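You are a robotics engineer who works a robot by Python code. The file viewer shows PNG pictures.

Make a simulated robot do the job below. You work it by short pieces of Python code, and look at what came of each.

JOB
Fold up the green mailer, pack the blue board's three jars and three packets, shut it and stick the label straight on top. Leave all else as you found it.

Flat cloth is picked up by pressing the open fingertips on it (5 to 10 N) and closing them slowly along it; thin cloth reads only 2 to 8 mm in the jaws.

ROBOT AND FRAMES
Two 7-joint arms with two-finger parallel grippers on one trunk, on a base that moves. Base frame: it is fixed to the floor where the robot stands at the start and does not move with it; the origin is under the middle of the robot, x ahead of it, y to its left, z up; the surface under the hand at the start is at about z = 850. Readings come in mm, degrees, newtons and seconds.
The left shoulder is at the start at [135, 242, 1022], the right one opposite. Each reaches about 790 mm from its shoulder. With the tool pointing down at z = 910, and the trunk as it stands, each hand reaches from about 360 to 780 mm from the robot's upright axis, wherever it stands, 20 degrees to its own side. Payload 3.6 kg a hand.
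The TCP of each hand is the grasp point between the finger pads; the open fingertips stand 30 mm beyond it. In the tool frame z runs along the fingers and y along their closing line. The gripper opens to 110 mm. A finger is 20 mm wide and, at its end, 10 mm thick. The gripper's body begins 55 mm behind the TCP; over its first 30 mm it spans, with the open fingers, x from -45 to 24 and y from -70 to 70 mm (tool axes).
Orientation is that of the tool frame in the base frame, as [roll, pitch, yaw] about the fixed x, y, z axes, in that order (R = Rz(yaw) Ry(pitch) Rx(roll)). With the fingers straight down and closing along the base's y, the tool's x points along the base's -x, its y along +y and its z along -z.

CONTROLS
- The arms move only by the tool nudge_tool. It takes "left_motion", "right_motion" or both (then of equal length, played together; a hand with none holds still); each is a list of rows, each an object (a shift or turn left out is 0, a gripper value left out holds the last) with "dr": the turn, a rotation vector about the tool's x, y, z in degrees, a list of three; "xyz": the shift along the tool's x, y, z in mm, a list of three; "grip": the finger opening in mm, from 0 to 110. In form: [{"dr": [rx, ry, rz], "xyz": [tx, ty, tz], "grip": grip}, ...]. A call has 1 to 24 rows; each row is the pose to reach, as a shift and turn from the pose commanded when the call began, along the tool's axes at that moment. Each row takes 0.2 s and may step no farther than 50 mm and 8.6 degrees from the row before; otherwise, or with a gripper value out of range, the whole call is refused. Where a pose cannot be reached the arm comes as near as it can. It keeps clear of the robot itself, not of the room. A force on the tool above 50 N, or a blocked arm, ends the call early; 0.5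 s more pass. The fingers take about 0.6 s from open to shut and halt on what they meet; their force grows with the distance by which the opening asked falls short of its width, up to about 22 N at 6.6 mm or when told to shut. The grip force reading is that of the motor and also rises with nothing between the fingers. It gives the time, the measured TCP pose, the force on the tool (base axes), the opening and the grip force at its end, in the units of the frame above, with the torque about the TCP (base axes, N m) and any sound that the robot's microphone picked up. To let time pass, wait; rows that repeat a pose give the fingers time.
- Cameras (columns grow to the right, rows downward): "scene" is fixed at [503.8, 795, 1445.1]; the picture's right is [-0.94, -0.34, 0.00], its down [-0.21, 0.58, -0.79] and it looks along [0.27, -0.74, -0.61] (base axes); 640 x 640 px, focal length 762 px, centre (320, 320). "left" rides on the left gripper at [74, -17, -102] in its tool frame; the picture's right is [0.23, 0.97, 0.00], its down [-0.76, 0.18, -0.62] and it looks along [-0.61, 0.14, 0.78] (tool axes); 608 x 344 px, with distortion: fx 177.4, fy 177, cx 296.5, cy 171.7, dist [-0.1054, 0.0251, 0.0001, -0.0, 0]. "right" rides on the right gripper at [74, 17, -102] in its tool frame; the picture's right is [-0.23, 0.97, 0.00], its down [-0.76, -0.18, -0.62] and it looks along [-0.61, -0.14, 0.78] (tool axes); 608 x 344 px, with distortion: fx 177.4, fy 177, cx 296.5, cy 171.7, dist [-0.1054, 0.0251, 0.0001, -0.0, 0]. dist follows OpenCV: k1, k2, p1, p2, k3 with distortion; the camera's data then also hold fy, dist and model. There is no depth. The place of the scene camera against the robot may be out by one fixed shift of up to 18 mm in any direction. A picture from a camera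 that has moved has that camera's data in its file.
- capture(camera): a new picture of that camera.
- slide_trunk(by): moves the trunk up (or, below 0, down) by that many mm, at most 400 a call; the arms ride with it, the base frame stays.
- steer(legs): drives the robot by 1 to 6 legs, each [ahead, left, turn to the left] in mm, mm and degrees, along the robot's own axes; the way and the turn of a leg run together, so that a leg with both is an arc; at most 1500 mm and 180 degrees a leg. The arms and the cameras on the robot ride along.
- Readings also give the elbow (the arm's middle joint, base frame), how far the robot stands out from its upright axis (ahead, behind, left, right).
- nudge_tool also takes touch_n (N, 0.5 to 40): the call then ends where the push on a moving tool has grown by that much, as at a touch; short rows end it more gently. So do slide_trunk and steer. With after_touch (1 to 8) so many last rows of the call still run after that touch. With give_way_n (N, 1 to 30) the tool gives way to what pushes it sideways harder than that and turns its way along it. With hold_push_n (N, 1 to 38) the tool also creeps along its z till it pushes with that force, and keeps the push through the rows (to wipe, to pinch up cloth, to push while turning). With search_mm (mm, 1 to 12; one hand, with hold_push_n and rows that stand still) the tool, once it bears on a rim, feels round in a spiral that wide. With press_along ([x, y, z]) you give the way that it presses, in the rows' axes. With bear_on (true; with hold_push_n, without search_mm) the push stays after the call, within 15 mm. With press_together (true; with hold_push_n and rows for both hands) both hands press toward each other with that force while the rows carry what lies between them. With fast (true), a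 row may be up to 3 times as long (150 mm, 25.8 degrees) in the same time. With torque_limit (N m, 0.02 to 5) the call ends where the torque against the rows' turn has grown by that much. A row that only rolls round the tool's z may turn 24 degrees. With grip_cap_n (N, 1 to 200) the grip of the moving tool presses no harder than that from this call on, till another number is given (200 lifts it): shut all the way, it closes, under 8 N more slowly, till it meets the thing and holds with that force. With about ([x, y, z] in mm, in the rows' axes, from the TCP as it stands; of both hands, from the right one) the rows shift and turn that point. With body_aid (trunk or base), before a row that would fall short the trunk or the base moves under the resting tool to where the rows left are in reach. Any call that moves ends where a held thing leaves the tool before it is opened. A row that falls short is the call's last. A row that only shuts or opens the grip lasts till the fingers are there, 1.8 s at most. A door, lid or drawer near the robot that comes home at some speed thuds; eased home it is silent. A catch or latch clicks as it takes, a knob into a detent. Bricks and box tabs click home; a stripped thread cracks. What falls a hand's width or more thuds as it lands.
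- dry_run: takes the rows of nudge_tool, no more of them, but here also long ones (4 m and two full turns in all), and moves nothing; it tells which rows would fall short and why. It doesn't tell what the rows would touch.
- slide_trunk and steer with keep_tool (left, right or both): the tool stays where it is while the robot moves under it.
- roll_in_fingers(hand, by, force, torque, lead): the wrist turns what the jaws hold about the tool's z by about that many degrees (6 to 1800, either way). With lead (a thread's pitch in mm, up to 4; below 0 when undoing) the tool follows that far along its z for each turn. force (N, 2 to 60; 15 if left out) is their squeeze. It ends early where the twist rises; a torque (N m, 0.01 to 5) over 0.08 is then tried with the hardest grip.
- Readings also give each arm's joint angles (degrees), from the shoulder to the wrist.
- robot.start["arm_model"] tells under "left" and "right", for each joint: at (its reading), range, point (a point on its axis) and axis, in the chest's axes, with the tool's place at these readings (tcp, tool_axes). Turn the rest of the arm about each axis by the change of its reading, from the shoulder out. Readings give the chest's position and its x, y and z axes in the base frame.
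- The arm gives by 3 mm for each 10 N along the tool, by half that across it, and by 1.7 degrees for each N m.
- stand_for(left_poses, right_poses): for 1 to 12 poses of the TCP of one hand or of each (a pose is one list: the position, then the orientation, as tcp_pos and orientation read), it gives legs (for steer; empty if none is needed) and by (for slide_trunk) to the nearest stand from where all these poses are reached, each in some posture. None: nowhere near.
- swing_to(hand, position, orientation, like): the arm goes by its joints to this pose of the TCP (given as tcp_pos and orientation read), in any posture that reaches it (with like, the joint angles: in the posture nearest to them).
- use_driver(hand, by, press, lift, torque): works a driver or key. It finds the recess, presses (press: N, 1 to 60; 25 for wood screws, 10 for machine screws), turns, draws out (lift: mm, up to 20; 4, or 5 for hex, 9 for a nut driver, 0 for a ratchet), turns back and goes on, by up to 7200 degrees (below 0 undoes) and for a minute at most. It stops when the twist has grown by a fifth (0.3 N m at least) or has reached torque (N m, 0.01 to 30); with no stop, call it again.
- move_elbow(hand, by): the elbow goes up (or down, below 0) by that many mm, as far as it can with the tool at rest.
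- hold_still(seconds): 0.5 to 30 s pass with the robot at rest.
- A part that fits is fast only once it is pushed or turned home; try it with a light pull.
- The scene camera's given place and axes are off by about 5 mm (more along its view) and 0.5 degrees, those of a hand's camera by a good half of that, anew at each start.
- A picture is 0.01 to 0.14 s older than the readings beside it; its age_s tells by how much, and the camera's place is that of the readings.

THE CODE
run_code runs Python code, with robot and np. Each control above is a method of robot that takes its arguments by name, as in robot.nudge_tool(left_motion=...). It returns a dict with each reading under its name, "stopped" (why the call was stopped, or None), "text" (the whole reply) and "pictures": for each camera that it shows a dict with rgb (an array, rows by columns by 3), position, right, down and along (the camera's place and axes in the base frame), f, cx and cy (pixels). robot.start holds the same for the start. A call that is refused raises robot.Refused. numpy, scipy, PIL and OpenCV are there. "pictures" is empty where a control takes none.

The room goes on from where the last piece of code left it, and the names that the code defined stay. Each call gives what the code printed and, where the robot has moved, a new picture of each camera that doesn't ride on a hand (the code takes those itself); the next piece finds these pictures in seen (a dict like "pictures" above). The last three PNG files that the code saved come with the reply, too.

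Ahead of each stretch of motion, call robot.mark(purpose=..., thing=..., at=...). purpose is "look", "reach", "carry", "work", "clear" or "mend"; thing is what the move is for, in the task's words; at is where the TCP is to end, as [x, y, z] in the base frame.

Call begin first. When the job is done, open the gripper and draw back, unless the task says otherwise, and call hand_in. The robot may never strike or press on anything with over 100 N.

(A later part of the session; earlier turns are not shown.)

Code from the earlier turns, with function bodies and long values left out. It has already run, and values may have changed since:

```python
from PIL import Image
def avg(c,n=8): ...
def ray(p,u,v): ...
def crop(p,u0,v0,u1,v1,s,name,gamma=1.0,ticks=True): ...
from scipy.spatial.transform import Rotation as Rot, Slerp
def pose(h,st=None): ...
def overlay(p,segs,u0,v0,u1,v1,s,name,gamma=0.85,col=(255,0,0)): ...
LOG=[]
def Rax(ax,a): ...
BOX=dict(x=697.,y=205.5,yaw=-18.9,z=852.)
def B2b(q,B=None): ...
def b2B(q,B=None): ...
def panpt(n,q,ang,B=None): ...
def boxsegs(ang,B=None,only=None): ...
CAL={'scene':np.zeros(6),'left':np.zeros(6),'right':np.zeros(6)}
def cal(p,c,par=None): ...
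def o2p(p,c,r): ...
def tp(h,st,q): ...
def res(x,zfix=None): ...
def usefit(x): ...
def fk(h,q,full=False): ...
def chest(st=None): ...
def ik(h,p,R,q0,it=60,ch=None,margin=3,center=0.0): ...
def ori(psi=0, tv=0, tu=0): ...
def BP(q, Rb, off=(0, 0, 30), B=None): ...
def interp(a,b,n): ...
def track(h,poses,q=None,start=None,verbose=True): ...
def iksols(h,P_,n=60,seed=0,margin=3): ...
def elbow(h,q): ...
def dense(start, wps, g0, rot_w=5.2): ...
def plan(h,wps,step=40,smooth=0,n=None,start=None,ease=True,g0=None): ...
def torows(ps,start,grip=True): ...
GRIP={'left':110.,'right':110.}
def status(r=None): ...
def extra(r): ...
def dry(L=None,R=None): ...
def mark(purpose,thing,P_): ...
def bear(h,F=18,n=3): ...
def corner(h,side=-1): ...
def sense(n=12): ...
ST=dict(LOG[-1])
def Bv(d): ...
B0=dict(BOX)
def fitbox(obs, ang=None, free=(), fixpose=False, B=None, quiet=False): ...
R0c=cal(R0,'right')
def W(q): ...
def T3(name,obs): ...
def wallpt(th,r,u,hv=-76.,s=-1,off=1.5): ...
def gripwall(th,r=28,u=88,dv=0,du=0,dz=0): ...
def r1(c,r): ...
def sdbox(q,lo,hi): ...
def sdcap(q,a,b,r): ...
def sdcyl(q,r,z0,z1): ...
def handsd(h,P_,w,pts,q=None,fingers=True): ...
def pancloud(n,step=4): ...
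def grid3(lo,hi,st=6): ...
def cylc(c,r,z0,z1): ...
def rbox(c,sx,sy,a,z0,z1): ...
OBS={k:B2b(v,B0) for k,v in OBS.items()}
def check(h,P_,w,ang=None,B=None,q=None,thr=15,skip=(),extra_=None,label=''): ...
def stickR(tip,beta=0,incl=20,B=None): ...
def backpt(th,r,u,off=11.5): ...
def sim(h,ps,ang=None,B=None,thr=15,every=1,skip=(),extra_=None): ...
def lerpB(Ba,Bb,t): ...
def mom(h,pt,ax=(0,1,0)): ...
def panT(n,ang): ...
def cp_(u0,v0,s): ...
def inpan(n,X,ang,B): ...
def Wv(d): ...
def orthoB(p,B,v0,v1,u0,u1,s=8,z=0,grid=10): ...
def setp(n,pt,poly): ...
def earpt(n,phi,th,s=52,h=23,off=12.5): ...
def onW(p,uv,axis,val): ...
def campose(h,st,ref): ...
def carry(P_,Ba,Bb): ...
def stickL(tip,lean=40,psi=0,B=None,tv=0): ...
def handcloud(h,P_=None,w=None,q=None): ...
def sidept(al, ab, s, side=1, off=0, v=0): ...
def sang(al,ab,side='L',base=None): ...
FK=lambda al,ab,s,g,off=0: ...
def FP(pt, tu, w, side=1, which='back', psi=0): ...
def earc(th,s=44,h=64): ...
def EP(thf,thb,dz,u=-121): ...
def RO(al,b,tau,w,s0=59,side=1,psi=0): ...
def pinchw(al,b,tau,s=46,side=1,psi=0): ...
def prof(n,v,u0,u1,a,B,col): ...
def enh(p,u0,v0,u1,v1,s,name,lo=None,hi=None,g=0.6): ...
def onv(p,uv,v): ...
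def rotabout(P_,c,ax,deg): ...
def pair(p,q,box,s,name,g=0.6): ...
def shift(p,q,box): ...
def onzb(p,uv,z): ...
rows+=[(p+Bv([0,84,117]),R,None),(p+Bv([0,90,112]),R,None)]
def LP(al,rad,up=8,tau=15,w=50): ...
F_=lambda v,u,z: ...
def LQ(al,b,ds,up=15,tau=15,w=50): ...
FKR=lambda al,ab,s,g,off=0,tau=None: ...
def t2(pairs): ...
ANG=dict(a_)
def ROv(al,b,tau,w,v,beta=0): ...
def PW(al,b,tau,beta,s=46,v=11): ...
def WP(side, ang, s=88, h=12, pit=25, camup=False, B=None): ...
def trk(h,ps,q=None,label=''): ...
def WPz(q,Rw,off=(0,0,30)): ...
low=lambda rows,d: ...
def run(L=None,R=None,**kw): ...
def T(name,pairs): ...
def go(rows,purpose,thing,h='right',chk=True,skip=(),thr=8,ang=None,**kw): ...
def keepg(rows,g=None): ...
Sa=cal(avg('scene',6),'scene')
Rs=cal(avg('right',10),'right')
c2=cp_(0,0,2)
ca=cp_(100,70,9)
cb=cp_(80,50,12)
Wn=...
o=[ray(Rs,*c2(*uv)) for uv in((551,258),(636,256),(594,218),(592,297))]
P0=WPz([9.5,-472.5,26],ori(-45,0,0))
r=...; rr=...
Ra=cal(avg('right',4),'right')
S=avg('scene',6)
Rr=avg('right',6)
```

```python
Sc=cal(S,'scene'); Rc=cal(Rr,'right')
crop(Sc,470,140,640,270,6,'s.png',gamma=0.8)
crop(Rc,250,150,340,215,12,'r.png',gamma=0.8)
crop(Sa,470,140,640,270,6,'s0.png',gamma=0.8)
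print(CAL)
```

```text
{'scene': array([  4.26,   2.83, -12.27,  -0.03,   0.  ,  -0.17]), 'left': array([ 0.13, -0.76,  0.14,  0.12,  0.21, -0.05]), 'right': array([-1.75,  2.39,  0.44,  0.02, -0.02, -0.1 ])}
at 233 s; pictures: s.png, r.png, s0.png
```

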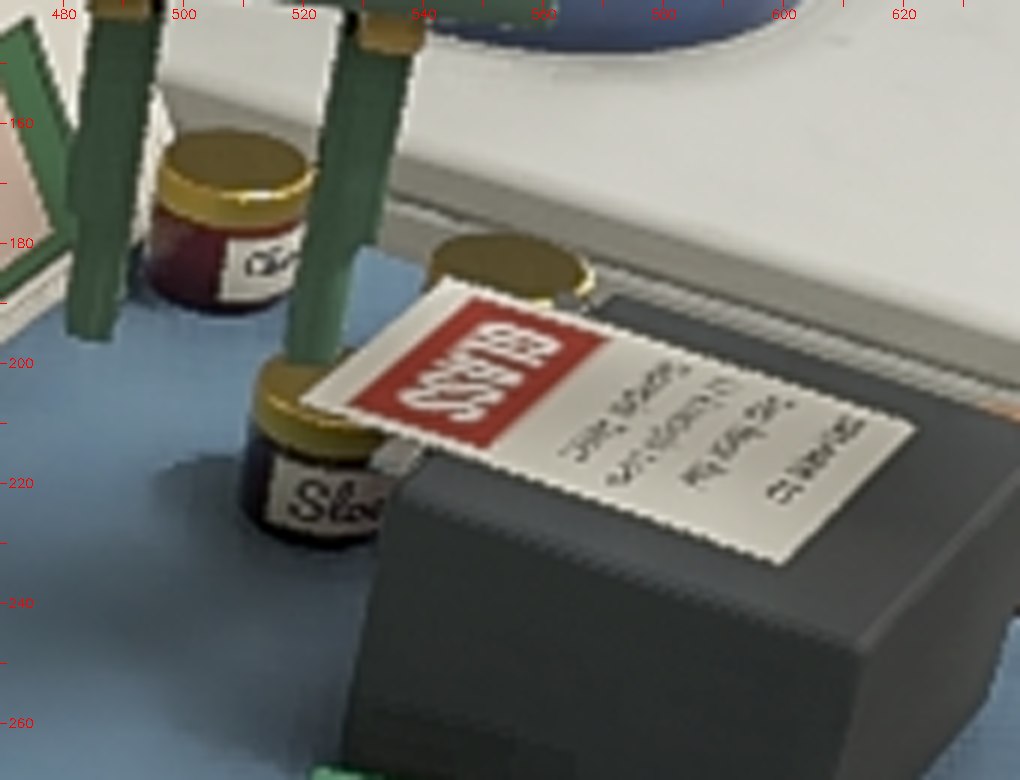

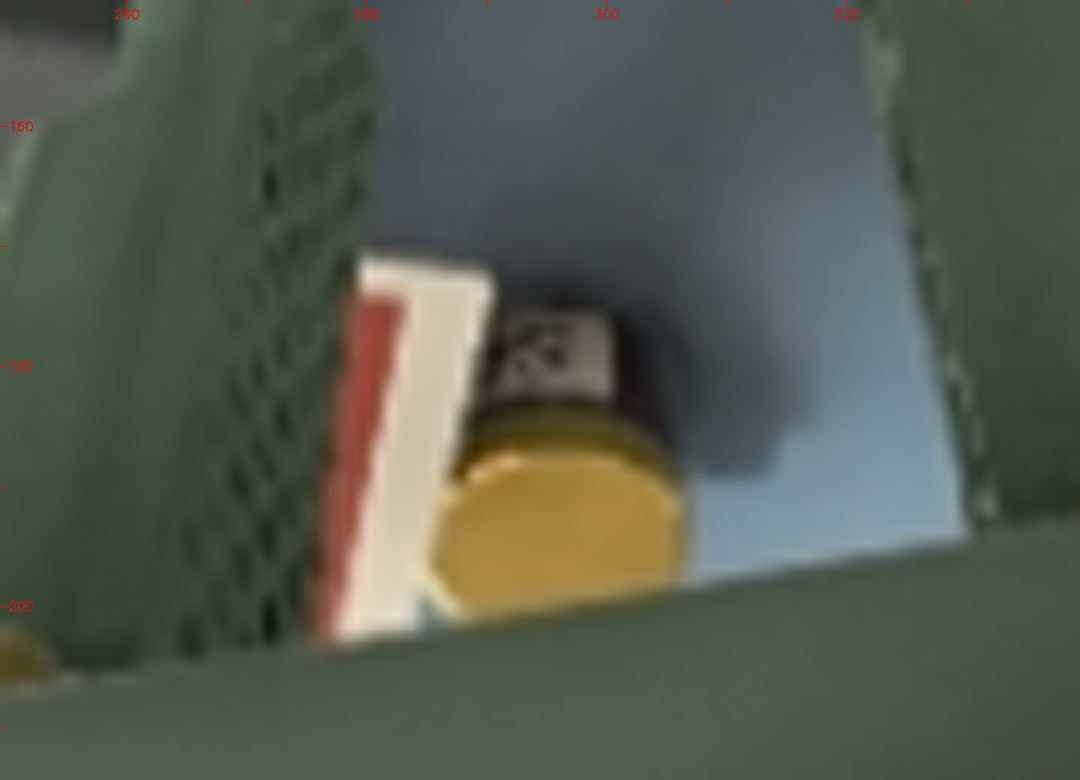

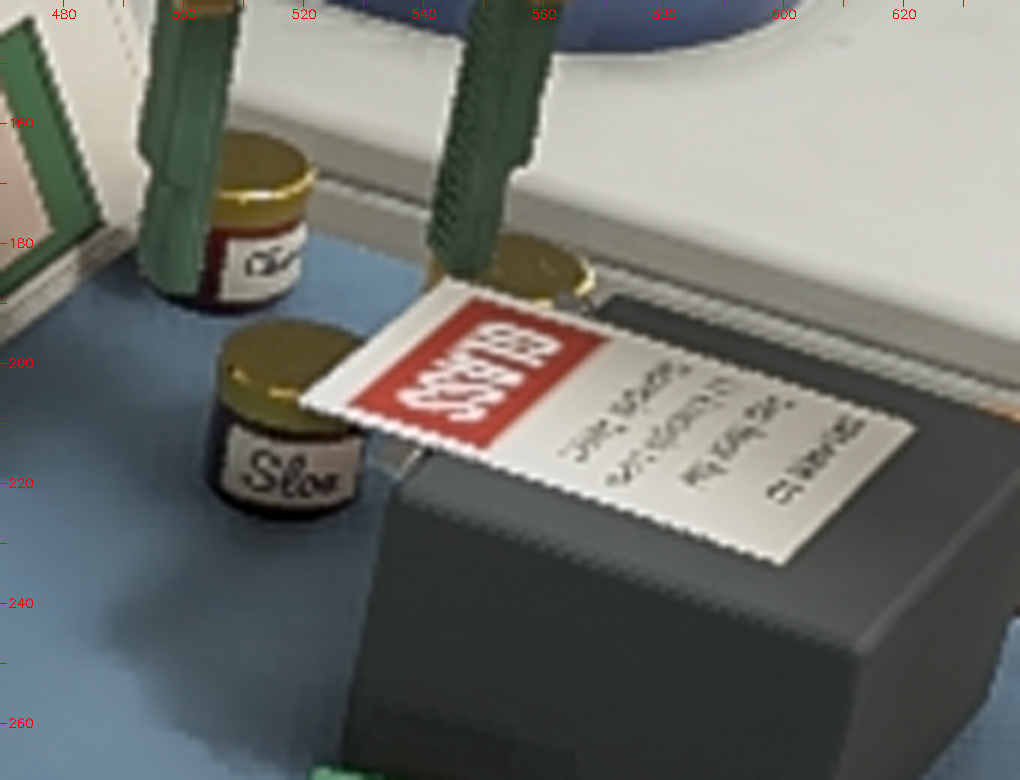

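```python
T('sloe',[(Sc,(524.3,203.4)),(Rc,(296.2,194.5))])
print(onW(Sc,(524.3,203.4),2,47),onW(Rc,(296.2,194.5),2,47),'old',onW(Sc,(518.5,198.7),2,47))
print('cherry',onW(Sc,(508.5,166),2,47),'honey',onW(Sc,(554.3,183.8),2,47))
T('labelcorner',[(Sc,(519.5,206.3)),(Rc,(290.4,172.3))])
for l in LOG[-4:]:
    print(l['text'][:1500] if isinstance(l,dict) else l); print('---')
```

```text
sloe [  -2.2 -462.2   49.8] [2. 2.]
[   1. -465.   47.] [  -3. -467.   47.] old [  14. -472.   47.]
cherry [  76. -560.   47.] honey [  -7. -550.   47.]
labelcorner [ -25.3 -387.6   85.3] [1.2 1.2]
time: 224.6
left_tcp_pos: [775.4, 430.2, 1044.8]
left_orientation: [-138.3, -0.4, 161.7]
left_contact_force: [0.2, 0.4, 0.3]
left_torque: [-0.02, 0.0, 0.01]
left_width: 70.0
left_gripper_force: 0.1
left_joint angles: [99.2, 52.2, -78.9, 80.6, 152.8, -95.2, 56.9]
left_elbow: [601.7, 736.9, 1138.7]
right_tcp_pos: [656.0, 292.6, 886.4]
right_orientation: [-180.0, 0.4, 71.2]
right_contact_force: [1.0, -1.3, 7.3]
right_torque: [-0.02, 0.08, 0.04]
right_width: 41.5
right_gripper_force: 12.7
right_joint angles: [108.1, -5.2, -112.9, 73.3, -99.7, 83.3, -39.2]
right_elbow: [479.2, 84.0, 1166.5]
right joints allow a turn about the tool's z of: [230.0, -130.0]
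trunk travel left (down, up): [-257.0, 506.0]
robot x, y, heading: [160.9, 385.6, -18.6]
stands out: [625.0, 274.0, 539.0, 300.0]
chest position: [228.9, 365.0, 1144.4]
chest axes: [[0.931, -0.3127, -0.1882], [0.3184, 0.948, -0.0002], [0.1785, -0.0598, 0.9821]]
stops so far: 1, the hardest at 63 N
---
time: 229.4
left_tcp_pos: [776.3, 429.9, 1044.8]
left_orientation: [-138.3, -0.5, 161.7]
left_contact_force: [-0.1, -1.1, 0.4]
left_torque: [-0.02, -0.02, -0.02]
left_width: 70.0
left_gripper_force: 0.1
left_joint angles: [99.3, 52.1, -78.9, 80.4, 152.9, -95.3, 56.9]
left_elbow: [598.5, 736.8, 1141.7]
right_tcp_pos: [557.8, -245.7, 950.2]
right_orientation: [179.9, -0.3, 116.3]
right_contact_force: [0.7, 0.3, 0.7]
right_torque: [0.03, 0.04, -0.03]
right_width: 62.3
right_gripper_force: 0.0
right_joint angles: [121.2, 52.6, -127.3, 64.6, -96.7, 92.1, -156.8]
right_elbow: [287.7, -156.3, 1196.2]
right joints allow a turn about the tool's z of: [330.0, -10.0]
trunk travel left (down, up): [-258.0, 506.0]
robot x, y, heading: [160.9, 385.6, -18.6]
stands out: [630.0, 274.0, 538.0, 551.0]
chest position: [229.4, 364.8, 1144.2]
chest axes: [[0.9309, -0.3127, -0.1888], [0.3185, 0.9479, -0.0001], [0.179, -0.0601, 0.982]]
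stops so far: 1, the hardest at 63 N
---
time: 231.2
left_tcp_pos: [776.2, 429.9, 1044.8]
left_orientation: [-138.3, -0.5, 161.7]
left_contact_force: [-0.4, -0.1, 0.1]
left_mean force: [0.11, -0.11, 0.05]
left_torque: [-0.01, -0.01, -0.01]
left_width: 70.0
left_gripper_force: 0.1
left_joint angles: [99.3, 52.1, -78.9, 80.4, 152.9, -95.3, 56.9]
left_elbow: [598.5, 736.8, 1141.7]
right_tcp_pos: [554.2, -243.4, 910.7]
right_orientation: [-179.9, 0.0, 116.3]
right_contact_force: [-0.2, 0.2, 1.9]
right_mean force: [-0.65, 0.15, 0.71]
right_torque: [-0.04, 0.01, 0.0]
right_width: 39.2
right_gripper_force: 15.6
right_joint angles: [116.1, 53.3, -126.0, 66.1, -96.4, 86.2, -153.0]
right_elbow: [288.5, -160.1, 1178.5]
right joints allow a turn about the tool's z of: [330.0, -20.0]
trunk travel left (down, up): [-258.0, 506.0]
robot x, y, heading: [160.9, 385.6, -18.6]
stands out: [626.0, 274.0, 538.0, 551.0]
chest position: [229.2, 364.8, 1144.2]
chest axes: [[0.9309, -0.3128, -0.1887], [0.3185, 0.9479, 0.0], [0.1789, -0.0601, 0.982]]
stops so far: 1, the hardest at 63 N
---
time: 233.2
left_tcp_pos: [776.4, 427.4, 1045.4]
left_orientation: [-138.4, -0.4, 161.6]
left_contact_force: [-0.6, -0.3, -0.2]
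left_torque: [-0.03, -0.01, 0.02]
left_width: 70.0
left_gripper_force: 0.0
left_joint angles: [99.3, 52.1, -78.8, 80.5, 152.9, -95.3, 56.9]
left_elbow: [600.1, 740.1, 1139.5]
right_tcp_pos: [567.6, -81.4, 1014.1]
right_orientation: [179.9, 0.2, 95.5]
right_contact_force: [-0.3, -0.1, -0.1]
right_torque: [0.02, -0.03, -0.02]
right_width: 34.2
right_gripper_force: 0.1
right_joint angles: [130.1, 50.2, -120.0, 93.8, -102.8, 99.0, -106.8]
right_elbow: [287.4, -144.8, 1235.1]
right joints allow a turn about the tool's z of: [310.0, -60.0]
trunk travel left (down, up): [-257.0, 506.0]
robot x, y, heading: [160.8, 385.4, -18.6]
stands out: [626.0, 274.0, 536.0, 543.0]
chest position: [229.3, 362.3, 1144.6]
chest axes: [[0.9309, -0.3127, -0.1888], [0.3187, 0.9478, 0.0017], [0.1784, -0.0617, 0.982]]
stops so far: 1, the hardest at 63 N
stopped in row 8 (right hand): the held thing left the tool; the commanded pose is now the measured one
---
at 233 s; pictures: none, as the robot has not moved
```

```python
for k,v in list(globals().items()):
    if isinstance(v,list) and len(v) and isinstance(v[0],tuple) and len(v[0])==3 and isinstance(v[0][0],np.ndarray):
        try:
            print(k,len(v),W(v[0][0]+30*v[0][1][:,2]),W(v[-1][0]+30*v[-1][1][:,2]))
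        except Exception as e: pass
for w in rows: print(W(w[0]+30*w[1][:,2]),w[2])
```

```text
rows 10 [ -31.7 -206.7    2.7] [ -33.4 -117.   110.8]
pR 13 [-41.  -39.6  49.1] [-37.6 -36.3  10. ]
pL 8 [ 5.  97.9 28.1] [-42.2 240.2   8. ]
LA 2 [-50.3  26.    6.7] [-50.8  25.9   7.3]
RA 3 [  0.2 -48.8  74.1] [ -5.6 -49.1  70.6]
LB 9 [-67.1  28.3  26. ] [-134.3  274.6   84. ]
RB 7 [ -9.7 -48.3  66.2] [-36.7 -49.4  43.6]
RD_ 3 [ 29.8 -53.   50.1] [ -1.7 -66.5  50.1]
w1 2 [-40.9 160.9  93. ] [-41.  167.5  76.2]
w2 4 [-41.1 171.4  73.8] [-41.3 186.2  57.5]
rows1 4 [-40.3 152.6 103.4] [-41.  167.5  76.2]
rows2 8 [-41.  168.8  75.3] [-41.3 186.2  57.5]
wl 3 [-37.5  58.8 104. ] [  1.5 214.1 180. ]
wr 5 [ -22.3 -100.1   45. ] [  36. -377.   72.]
rl 15 [-36.2  59.3   7.3] [  1.5 214.1 180. ]
rr 17 [  10.1 -473.3   52.7] [-69.  -10.4  20.6]
late 5 [ -31.8 -241.4   61.1] [ -27.4 -104.1   10. ]
r2 7 [ -33.1 -132.5  109.7] [ -31.4 -260.    87.1]
down 5 [ -31.5 -250.9   76.1] [ -33.7 -215.6    9.8]
pre 2 [ -21.3 -248.    93.6] [ -15.4 -243.9   71.6]
[ -31.7 -206.7    2.7] None
[ -31.7 -205.9   11.3] None
[ -31.8 -203.5   25.8] None
[ -31.9 -197.9   44.7] None
[ -32.1 -188.6   64.8] None
[ -32.3 -174.8   85.3] None
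[ -32.7 -157.7  103.1] None
[ -33.  -140.2  116.5] None
[ -33.3 -123.   115.8] None
[ -33.4 -117.   110.8] None
at 233 s; pictures: none, as the robot has not moved
```

```python
for w in rr: print(W(w[0]+30*w[1][:,2]),w[2], np.round(Rot.from_matrix(w[1]).as_euler('xyz',degrees=True),1))
print(W(np.array([554.2,-243.4,910.7-30])))
```

```text
[  10.1 -473.3   52.7] None [-179.9    0.   116.3]
[  10.5 -473.    93.4] None [-180.     0.   116.2]
[   4.9 -452.5  118.4] None [-180.     0.   113.4]
[  -5.7 -415.   130.1] None [180.    0.  108.2]
[ -15.8 -376.1  134.5] None [-180.     0.   103.2]
[ -25.5 -336.4  133.6] None [180.    0.   98.1]
[ -35.2 -296.7  132.8] None [-180.     0.    93.1]
[ -44.8 -256.9  131.9] None [-180.     0.    88.1]
[ -54.5 -217.2  131.1] None [-180.    0.   83.]
[ -64.  -177.4  130.2] None [180.    0.   78.1]
[ -67.3 -136.8  128.1] None [180.    0.   75.6]
[-67.8 -95.8 125.4] None [180.    0.   74.3]
[-68.4 -54.8 122.7] None [180.    0.   72.9]
[-68.9 -18.5 115.2] None [180.    0.   71.7]
[-69.  -11.4  78.4] None [-180.     0.    71.6]
[-69.  -10.4  37.1] None [180.    0.   71.6]
[-69.  -10.4  20.6] None [180.    0.   71.6]
[   9.9 -473.2   28.1]
at 233 s; pictures: none, as the robot has not moved
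```

```python
for psi in(-35,-40,-45,-55):
    for z in (66,40,13):
        check('right',WPz((-1,-465,z),ori(psi)),58,thr=20,skip=('board','table'),label=f'{psi} {z}')
for psi in (-38,-45):
    r=robot.dry_run(right_motion=torows([WPz((-1,-465,100),ori(psi)),WPz((-1,-465,13),ori(psi))],pose('right'))); print(r['text'][:400])
```

```text
-35 66 label/fing:16 disp/fing:17
-35 40 disp/fing:15 label/fing:15
-35 13 disp/brack:12 label/brack:12 disp/body:15 disp/fing:15 label/body:15 label/fing:15
-40 66 disp/fing:13 label/fing:14
-40 40 disp/fing:12 label/fing:13
-40 13 disp/brack:9 label/brack:10 disp/fing:12 label/fing:13 disp/body:15 label/body:15
-45 66 disp/fing:10 label/fing:11
-45 40 disp/fing:8 label/fing:11
-45 13 disp/brack:5 label/brack:7 disp/fing:8 label/fing:11 disp/body:15 label/body:15
-55 66 label/fing:7 disp/fing:8
-55 40 disp/fing:5 label/fing:6
-55 13 disp/brack:1 label/brack:2 disp/fing:5 label/fing:6 disp/body:15 label/body:15
every row is in reach
every row is in reach
at 233 s; pictures: scene
```

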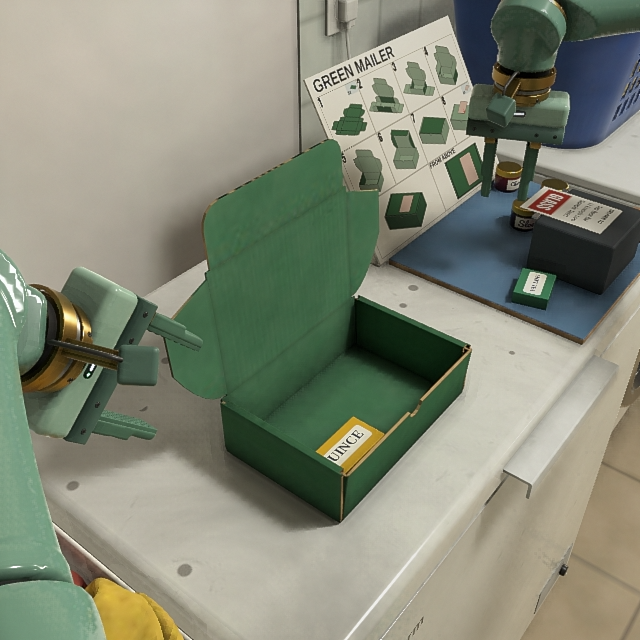

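```python
GRIP['right']=34
wps=[WPz((6,-425,122),ori(-42))+(58,),WPz((1,-464,104),ori(-37))+(58,),WPz((0,-465,68),ori(-37))+(58,)]
rows=plan('right',wps,step=42,smooth=10)
r=go(rows,'mend','sloe jar',thr=8)
Rr=cal(avg('right',5),'right'); Sc=cal(avg('scene',4),'scene')
def circ(c,r,z,B=None,n=24,col=(255,0,0)):
    B=B or B0
    P=[B2b((c[0]+r*np.cos(a),c[1]+r*np.sin(a),z),B) for a in np.linspace(0,2*np.pi,n+1)]
    return [(P[i],P[i+1],col) for i in range(n)]
overlay(Rr,circ((-1,-465),20,47)+circ((-1,-465),21,7,col=(0,255,255)),230,70,380,200,7,'r.png')
```

```text
mend sloe jar t 234.8 tipW [   1.9 -463.9   69.3] box [  35.8 -478.    69.3] w 58.4 gf 0.0 F [-0.  -0.3 -0.4] [ 122   55 -125   71 -101   93 -161]
at 235 s; pictures: scene, r.png
```

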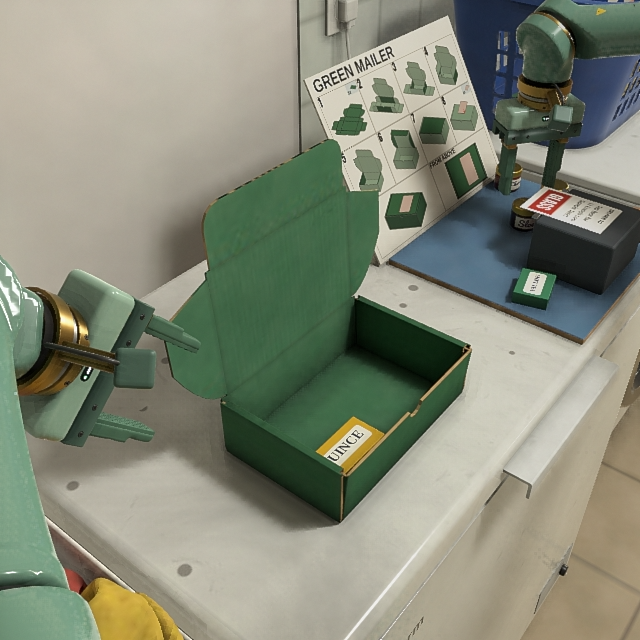

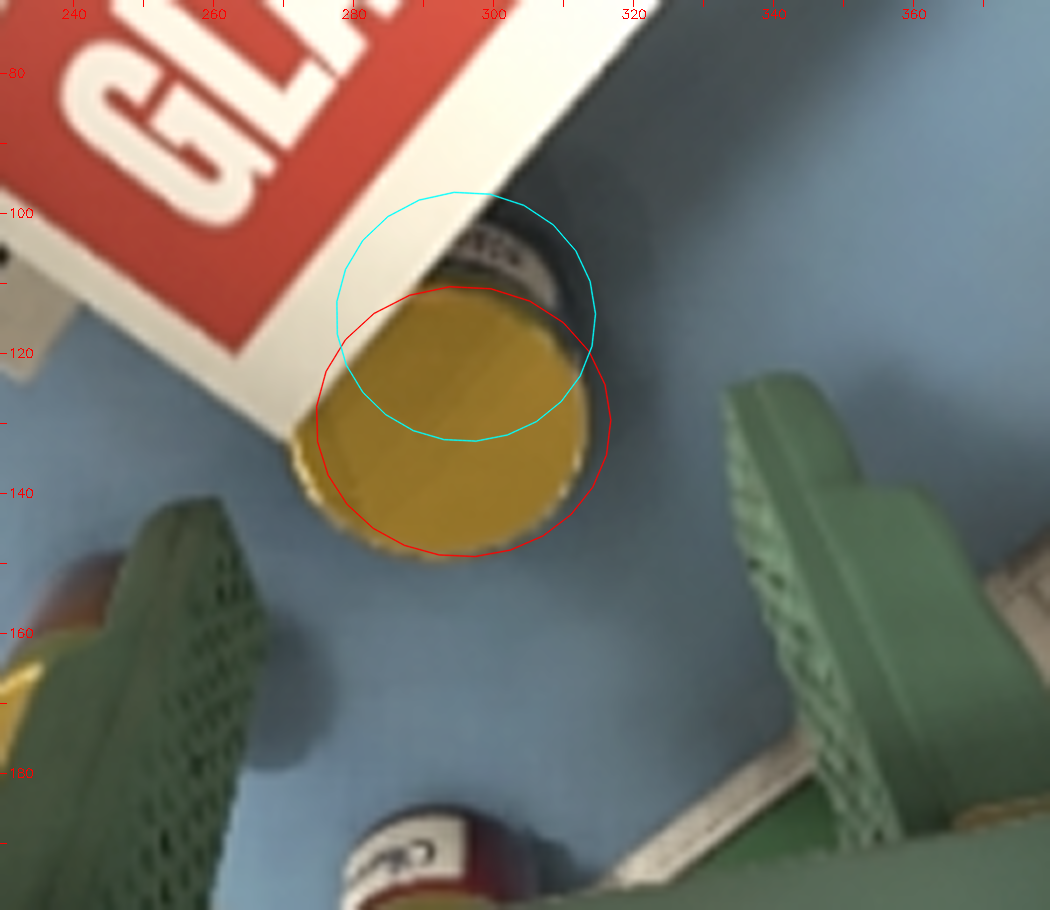

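```python
print(onW(Rr,(292.4,130.3),2,47), onW(Rr,(270.5,133),2,85))
p,R=pose('right'); w=ST['right_width']
segs=[]
for sg in(1,-1):
    c=[p+R@np.array([x,sg*y,30]) for x,y in((10,w/2),(-10,w/2),(-10,w/2+9.5),(10,w/2+9.5))]
    segs+=[(c[i],c[(i+1)%4],(255,255,0)) for i in range(4)]
    segs+=[(p+R@np.array([x,sg*w/2,30]),p+R@np.array([x,sg*w/2,-20]),(255,255,0)) for x in(10,-10)]
overlay(Rr,segs+circ((-3,-467.5),20,47)+circ((-3,-467.5),21,7,col=(0,255,255)),230,70,380,200,7,'r.png')
```

```text
[  -4. -466.   47.] [ -25. -464.   85.]
at 235 s; pictures: r.png
```

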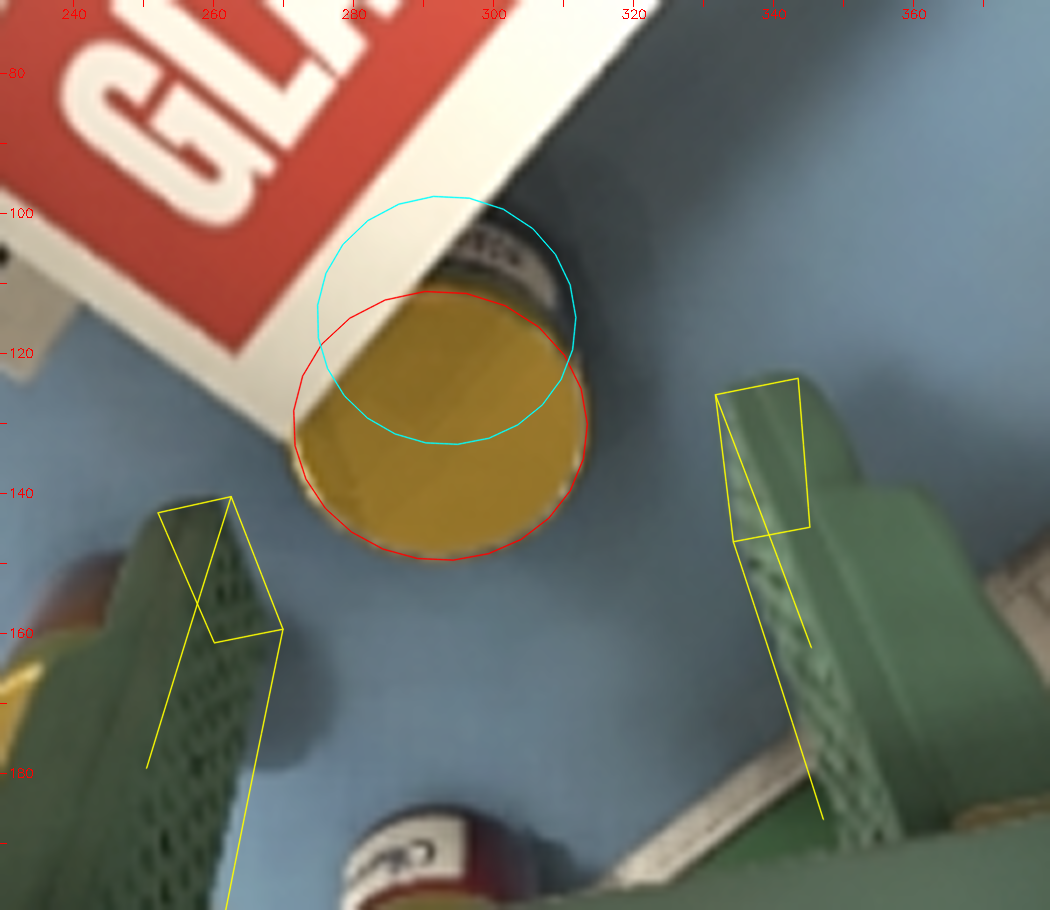

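```python
Pg=WPz((-3.3,-466.3,13),ori(-37))
rows=[WPz((-2.5,-466,52),ori(-37))+(58,),WPz((-3.3,-466.3,30),ori(-37))+(55,),WPz((-3.3,-466.3,17),ori(-37))+(55,),Pg+(55,),Pg+(0,)]
r=go(rows,'mend','sloe jar',thr=6)
print(r['text'][r['text'].find('right_tcp'):][:330])
Rr=cal(avg('right',5),'right')
overlay(Rr,circ((-3.3,-466.3),20,47),200,70,400,240,5,'r.png')
```

```text
near: [(4, 'label', 'brack', 1), (4, 'label', 'fing', 4)]
mend sloe jar t 236.5 tipW [  -3.2 -464.5   13. ] box [  30.6 -478.5   13. ] w 39.2 gf 21.8 F [ 0.2 -0.3 -0.1] [ 114   56 -123   72 -100   84 -156]
right_tcp_pos: [544.5, -230.7, 895.6]
right_orientation: [180.0, 0.4, 123.9]
right_contact_force: [0.1, -0.4, -0.1]
right_torque: [-0.02, 0.0, 0.03]
right_width: 39.2
right_gripper_force: 21.8
right_joint angles: [114.2, 56.4, -123.4, 71.9, -100.2, 84.4, -155.8]
right_elbow: [270.3, -165.2, 1168.9]
right joints allow a turn abou
at 237 s; pictures: scene, r.png
```

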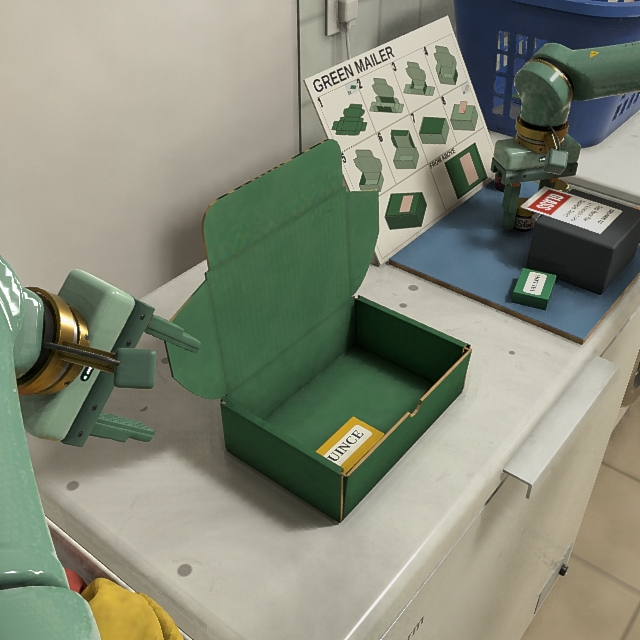

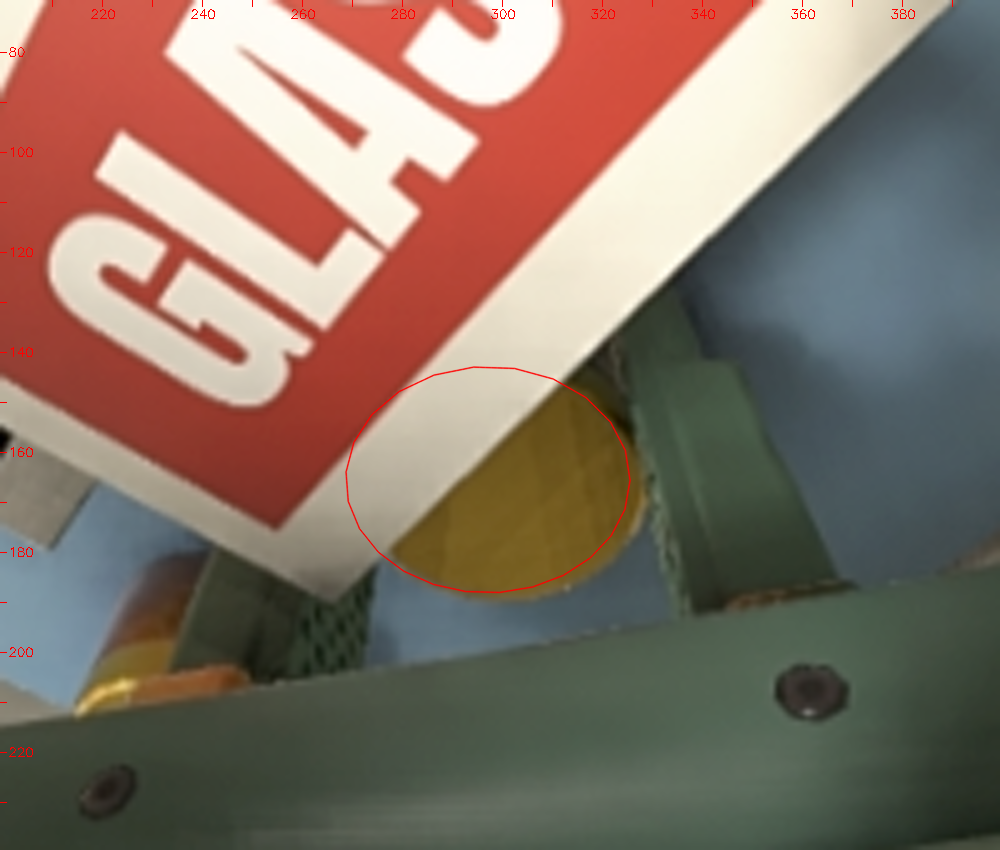

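```python
GRIP['right']=0
rows=keepg([WPz((-2.5,-464.5,18),ori(-37)),WPz((3,-463,26),ori(-37.5)),WPz((11,-460,35),ori(-39)),WPz((15,-457,42),ori(-40))])
mark('carry','sloe jar',rows[-1]); r=run(R=rows)
Rr=cal(avg('right',5),'right'); p,R=pose('right'); c=W(p+30*R[:,2]); print(c, r['right_contact_force'])
overlay(Rr,circ(c[:2],20,c[2]+34),200,70,400,240,5,'r.png')
```

```text
t 237.7
left  tip[ 40.7 202.3 170.6] z_ax[-0.01 -0.67 -0.75] y_ax[-0.01  0.75 -0.67] F[0.5 0.4 0. ] T[ 0.02 -0.03  0.03] w=70.0 gf=0.0 q=[ 99  52 -79  80 153 -95  57]
right tip[  49.  -471.6   41.5] z_ax[-0.  0. -1.] y_ax[0.64 0.77 0.  ] F[-0.9 -0.1 -0.7] T[-0.01 -0.03  0.01] w=39.3 gf=21.7 q=[ 116   53 -123   67  -99   90 -158]
[  15.2 -457.5   41.5] [-0.9, 0.2, -0.7]
at 238 s; pictures: scene, r.png
```

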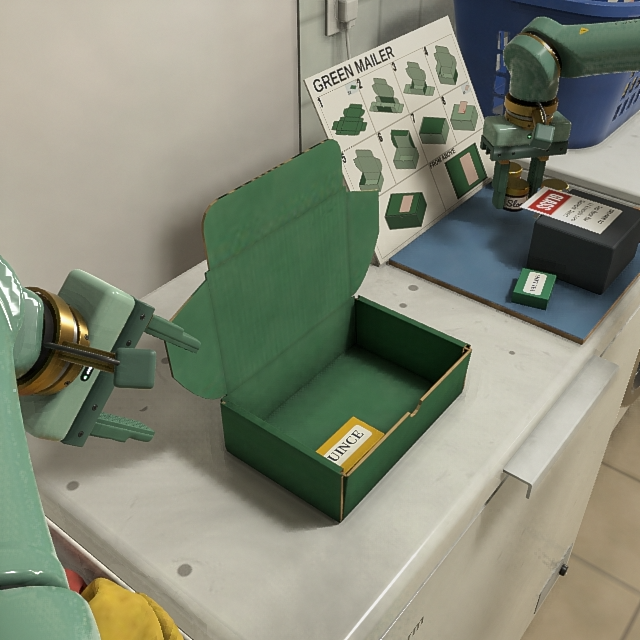

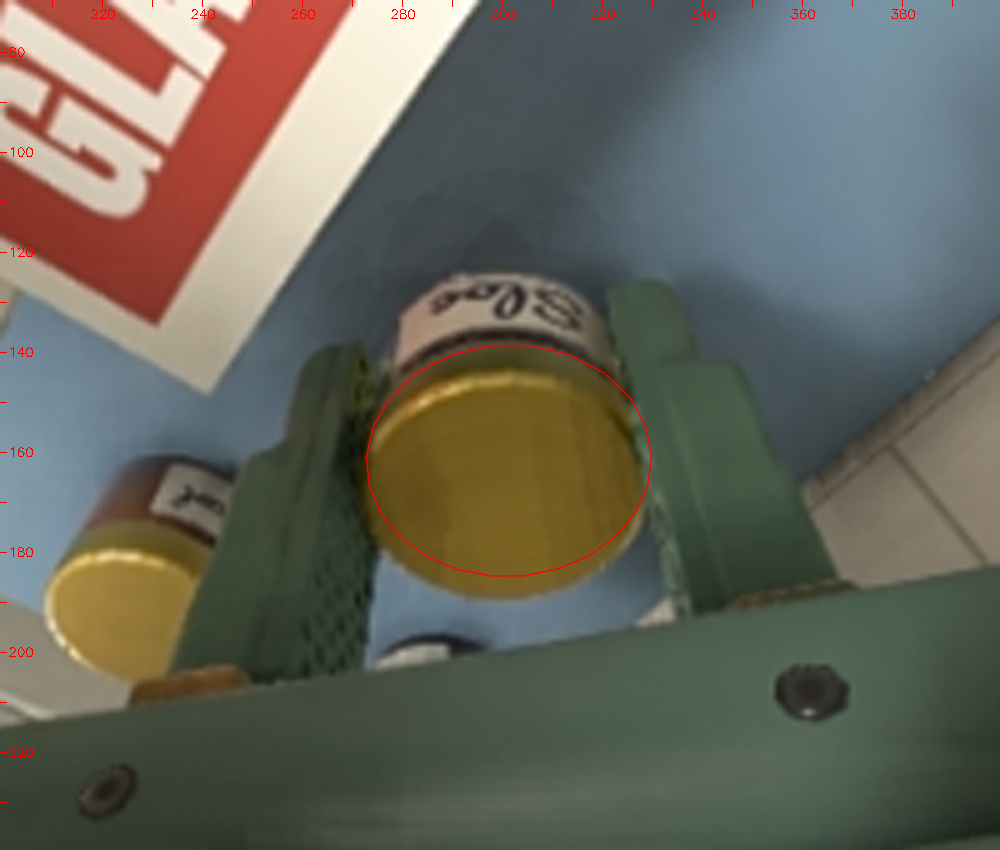

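```python
def carry(start_wps,q,psi,zt,tv=0,tu=0,over=112,via=(),step=40):
    Rb=ori(psi,tv,tu)
    wps=list(start_wps)+list(via)+[BP((q[0],q[1]-12,over),Rb),BP((q[0],q[1],over-30),Rb),BP((q[0],q[1],zt+14),Rb)]
    rows=plan('right',wps,step=step,smooth=10)
    return keepg(rows+[BP((q[0],q[1],zt+4),Rb),BP((q[0],q[1],zt),Rb)])
rows=carry([WPz((18,-452,105),ori(-43)),WPz((5,-400,120),ori(-52))],(-30,-24),-90,5.5,via=[BP((-28,-160,118),ori(-85))],step=36)
for w in rows: print(W(w[0]+30*w[1][:,2]),end=' ')
print()
for w in rows[-6:]: check('right',w,39,ang=ANG,thr=12,skip=('table','board'))
r=go(rows,'carry','sloe jar',chk=False)
Rr=cal(avg('right',5),'right'); crop(Rr,150,20,450,240,3,'r.png',gamma=0.7)
```

```text
[  16.1 -455.6   62.6] [  17.3 -451.5   96.7] [  11.5 -426.1  112.5] [   3.1 -392.9  119.6] [  -6.2 -358.9  119.7] [ -15.5 -324.8  119.4] [ -24.7 -290.7  119.1] [ -34.  -256.6  118.9] [ -43.3 -222.5  118.6] [ -52.6 -188.4  118.3] [ -61.6 -154.3  118. ] [ -64.7 -119.3  116.7] [-65.5 -83.9 115. ] [-66.3 -48.6 113.3] [-66.9 -19.6 102.5] [-67.  -10.6  69.4] [-67.  -10.4  33.8] [-67.  -10.4  19.5] [-67.  -10.4   9.5] [-67.  -10.4   5.5] 
 
 
 
 front/fing:12
 base/fing:10 front/fing:11
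 base/fing:6 front/fing:10
carry sloe jar t 242.0 tipW [-68.   -9.8   5.5] box [-31.  -23.4   5.5] w 39.3 gf 22.2 F [-0.2  0.2 -0.9] [ 108   10 -110   89 -107   85  -38]
at 242 s; pictures: scene, r.png
```

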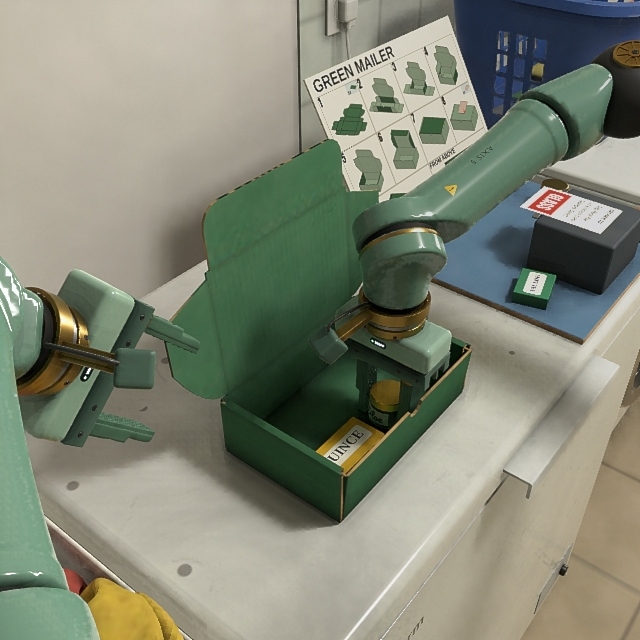

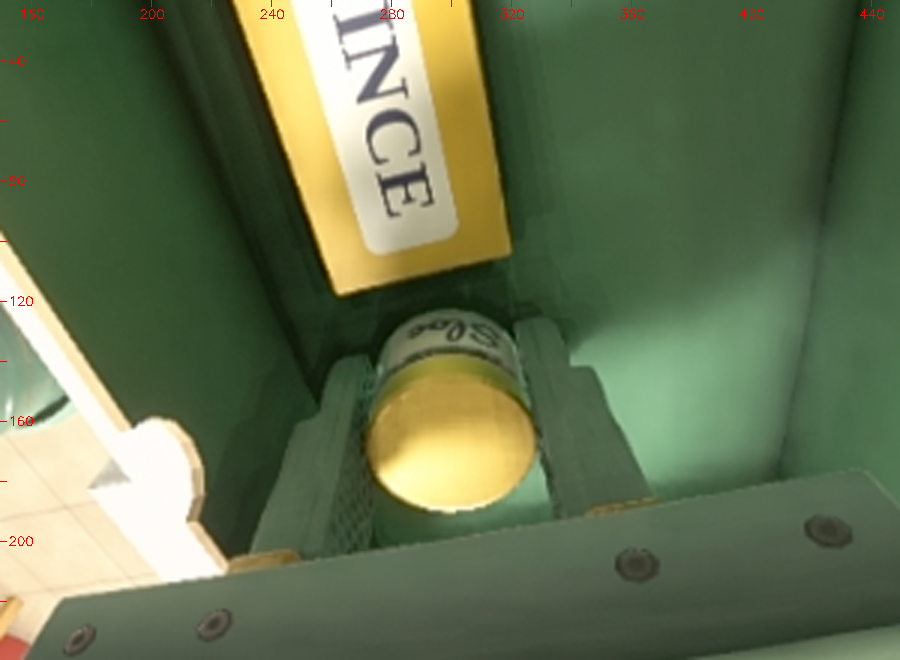

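```python
def release(wopen,dz=0,thing='',up=95):
    p,R=pose('right'); z=np.array([0,0,1.])
    rows=[(p+dz*z,R,None if dz else wopen)]*(1 if dz else 0)+[(p+dz*z,R,wopen)]
    mark('clear',thing,(p+dz*z,R)); r=run(R=rows,quiet=True); print('released',r['right_width'],r['right_contact_force']); return r
r=release(47,-1.0,'sloe jar')
p,R=pose('right')
wps=[(p+[0,0,25],R,47),(p+[0,0,100],R,47),BP((-28,-150,115),ori(-88))+(50,),WPz((8,-400,122),ori(-68))+(58,),WPz((-5,-540,112),ori(-60))+(58,),WPz((-7,-549,68),ori(-60))+(58,)]
rows=plan('right',wps,step=44,smooth=9)
rows=[(w[0],w[1],47 if i<4 else 58) for i,w in enumerate(rows)]
r=go(rows,'reach','honey jar',thr=8,skip=('base',))
Rr=cal(avg('right',5),'right')
overlay(Rr,circ((-7.5,-549),20,47)+circ((-7.5,-549),20,7,col=(0,255,255)),200,50,400,220,5,'r.png')
```

```text
released 47.1 [-0.2, 0.3, 0.6]
near: [(0, 'front', 'fing', 8)]
reach honey jar t 246.7 tipW [  -5.6 -548.7   66.3] box [  27.7 -562.7   66.3] w 58.2 gf 0.1 F [ 0.4 -0.2 -0.4] [ 118   57 -123   55 -100   96 -156]
at 247 s; pictures: scene, r.png
```

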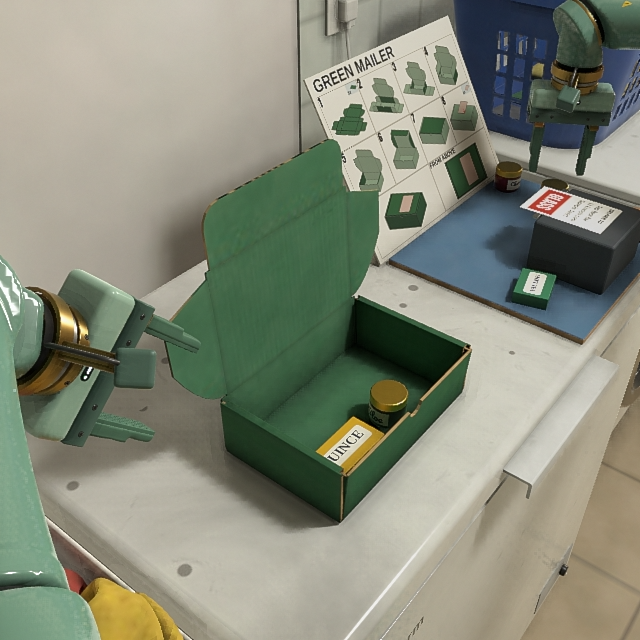

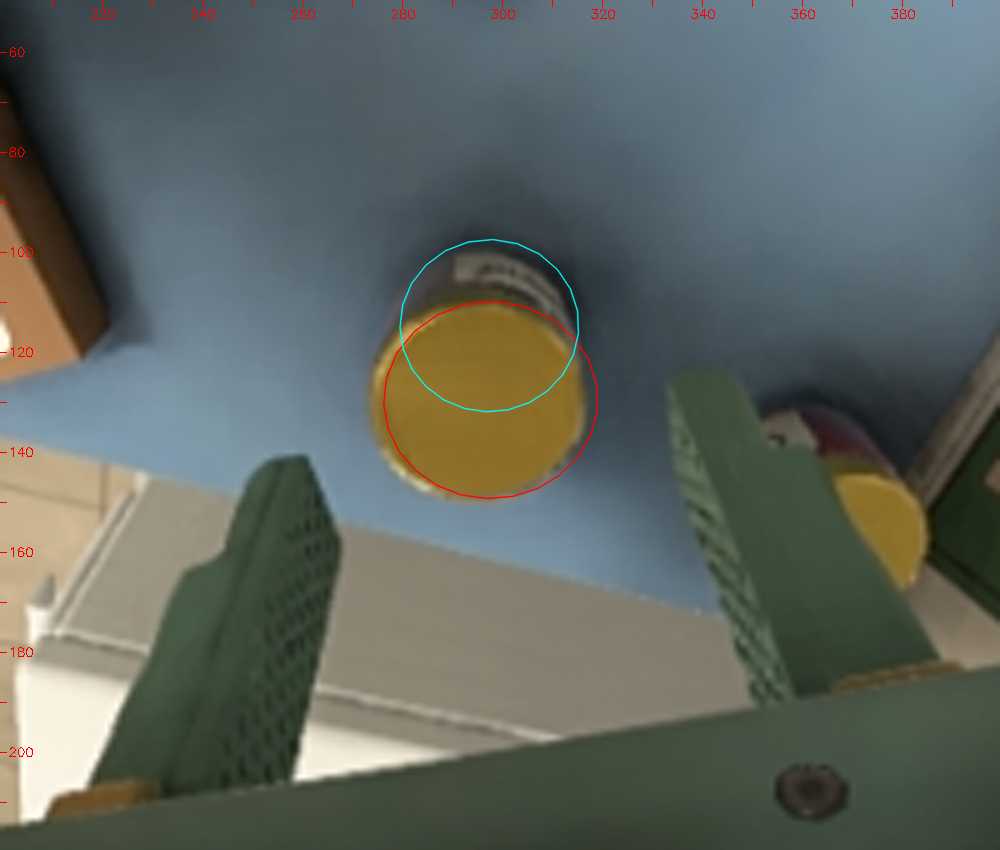

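```python
c=onW(Rr,(295,130),2,48); print(c)
OBS.pop('honey',None)
Rw=ori(-60)
rows=[WPz((c[0]+0.5,c[1],50),Rw)+(58,),WPz((c[0],c[1],28),Rw)+(55,),WPz((c[0],c[1],16),Rw)+(55,),WPz((c[0],c[1],13),Rw)+(55,),WPz((c[0],c[1],13),Rw)+(0,)]
r=go(rows,'reach','honey jar',thr=6)
Rr=cal(avg('right',5),'right'); p,R=pose('right'); cc=W(p+30*R[:,2])
overlay(Rr,circ(cc[:2],20,cc[2]+35),200,70,400,240,5,'r.png')
```

```text
[ -10. -548.   48.]
reach honey jar t 248.6 tipW [  -9.  -548.9   13.7] box [  24.2 -562.9   13.7] w 39.8 gf 22.5 F [-0.4 -0.3  1.6] [ 111   58 -121   56  -98   88 -151]
at 249 s; pictures: scene, r.png
```

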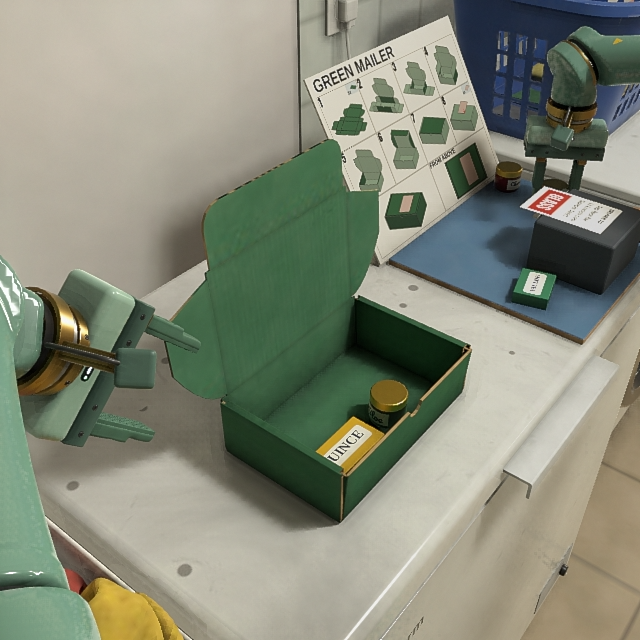

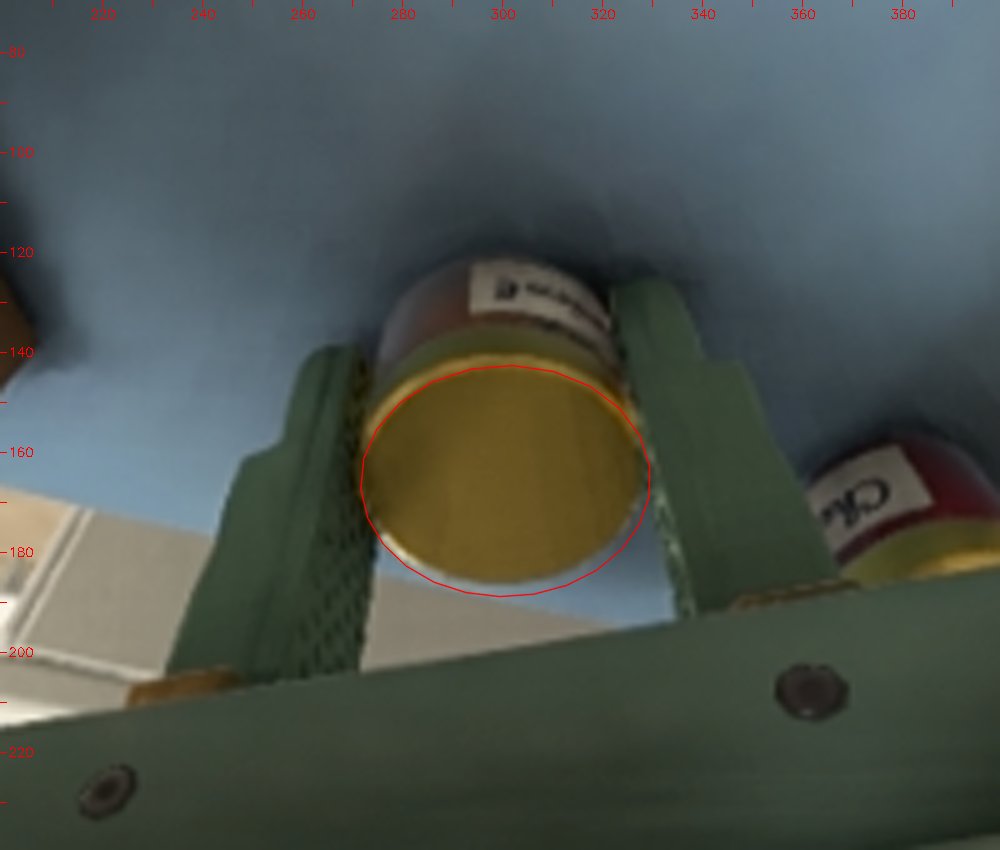

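```python
GRIP['right']=0
def cylpts(c,r,z0,z1,B):
    return np.array([B2b((c[0]+r*np.cos(a),c[1]+r*np.sin(a),z),B) for a in np.linspace(0,2*np.pi,24,endpoint=False) for z in np.linspace(z0,z1,6)])
OBS['sloe']=cylpts((-31,-24),20,0,41,BOX)
p,R=pose('right')
r0=[(p+[0,0,6],R),(p+[0,0,20],R)]
Rb=ori(-90); q=(-30,-73); zt=5.2
wps=[WPz((2,-535,100),ori(-62)),WPz((12,-470,120),ori(-66)),WPz((0,-360,120),ori(-74)),BP((-28,-180,118),ori(-87)),BP((q[0],q[1]-12,112),Rb),BP((q[0],q[1],82),Rb),BP((q[0],q[1],zt+14),Rb)]
rows=keepg(r0+plan('right',wps,step=38,smooth=10,start=r0[-1])+[BP((q[0],q[1],zt+4),Rb),BP((q[0],q[1],zt),Rb)])
print(len(rows))
rows=[(w[0],w[1],None) for w in rows]
r=go(rows,'carry','honey jar',thr=7,skip=('base',))
Rr=cal(avg('right',3),'right'); crop(Rr,150,20,450,240,3,'r.png',gamma=0.7)
```

```text
22
carry honey jar t 253.3 tipW [-69.3 -56.9   6.9] box [-32.6 -70.5   6.9] w 39.8 gf 21.9 F [1.6 0.2 8.8] [ 106   19 -108   95 -112   88  -41]
at 253 s; pictures: scene, r.png
```

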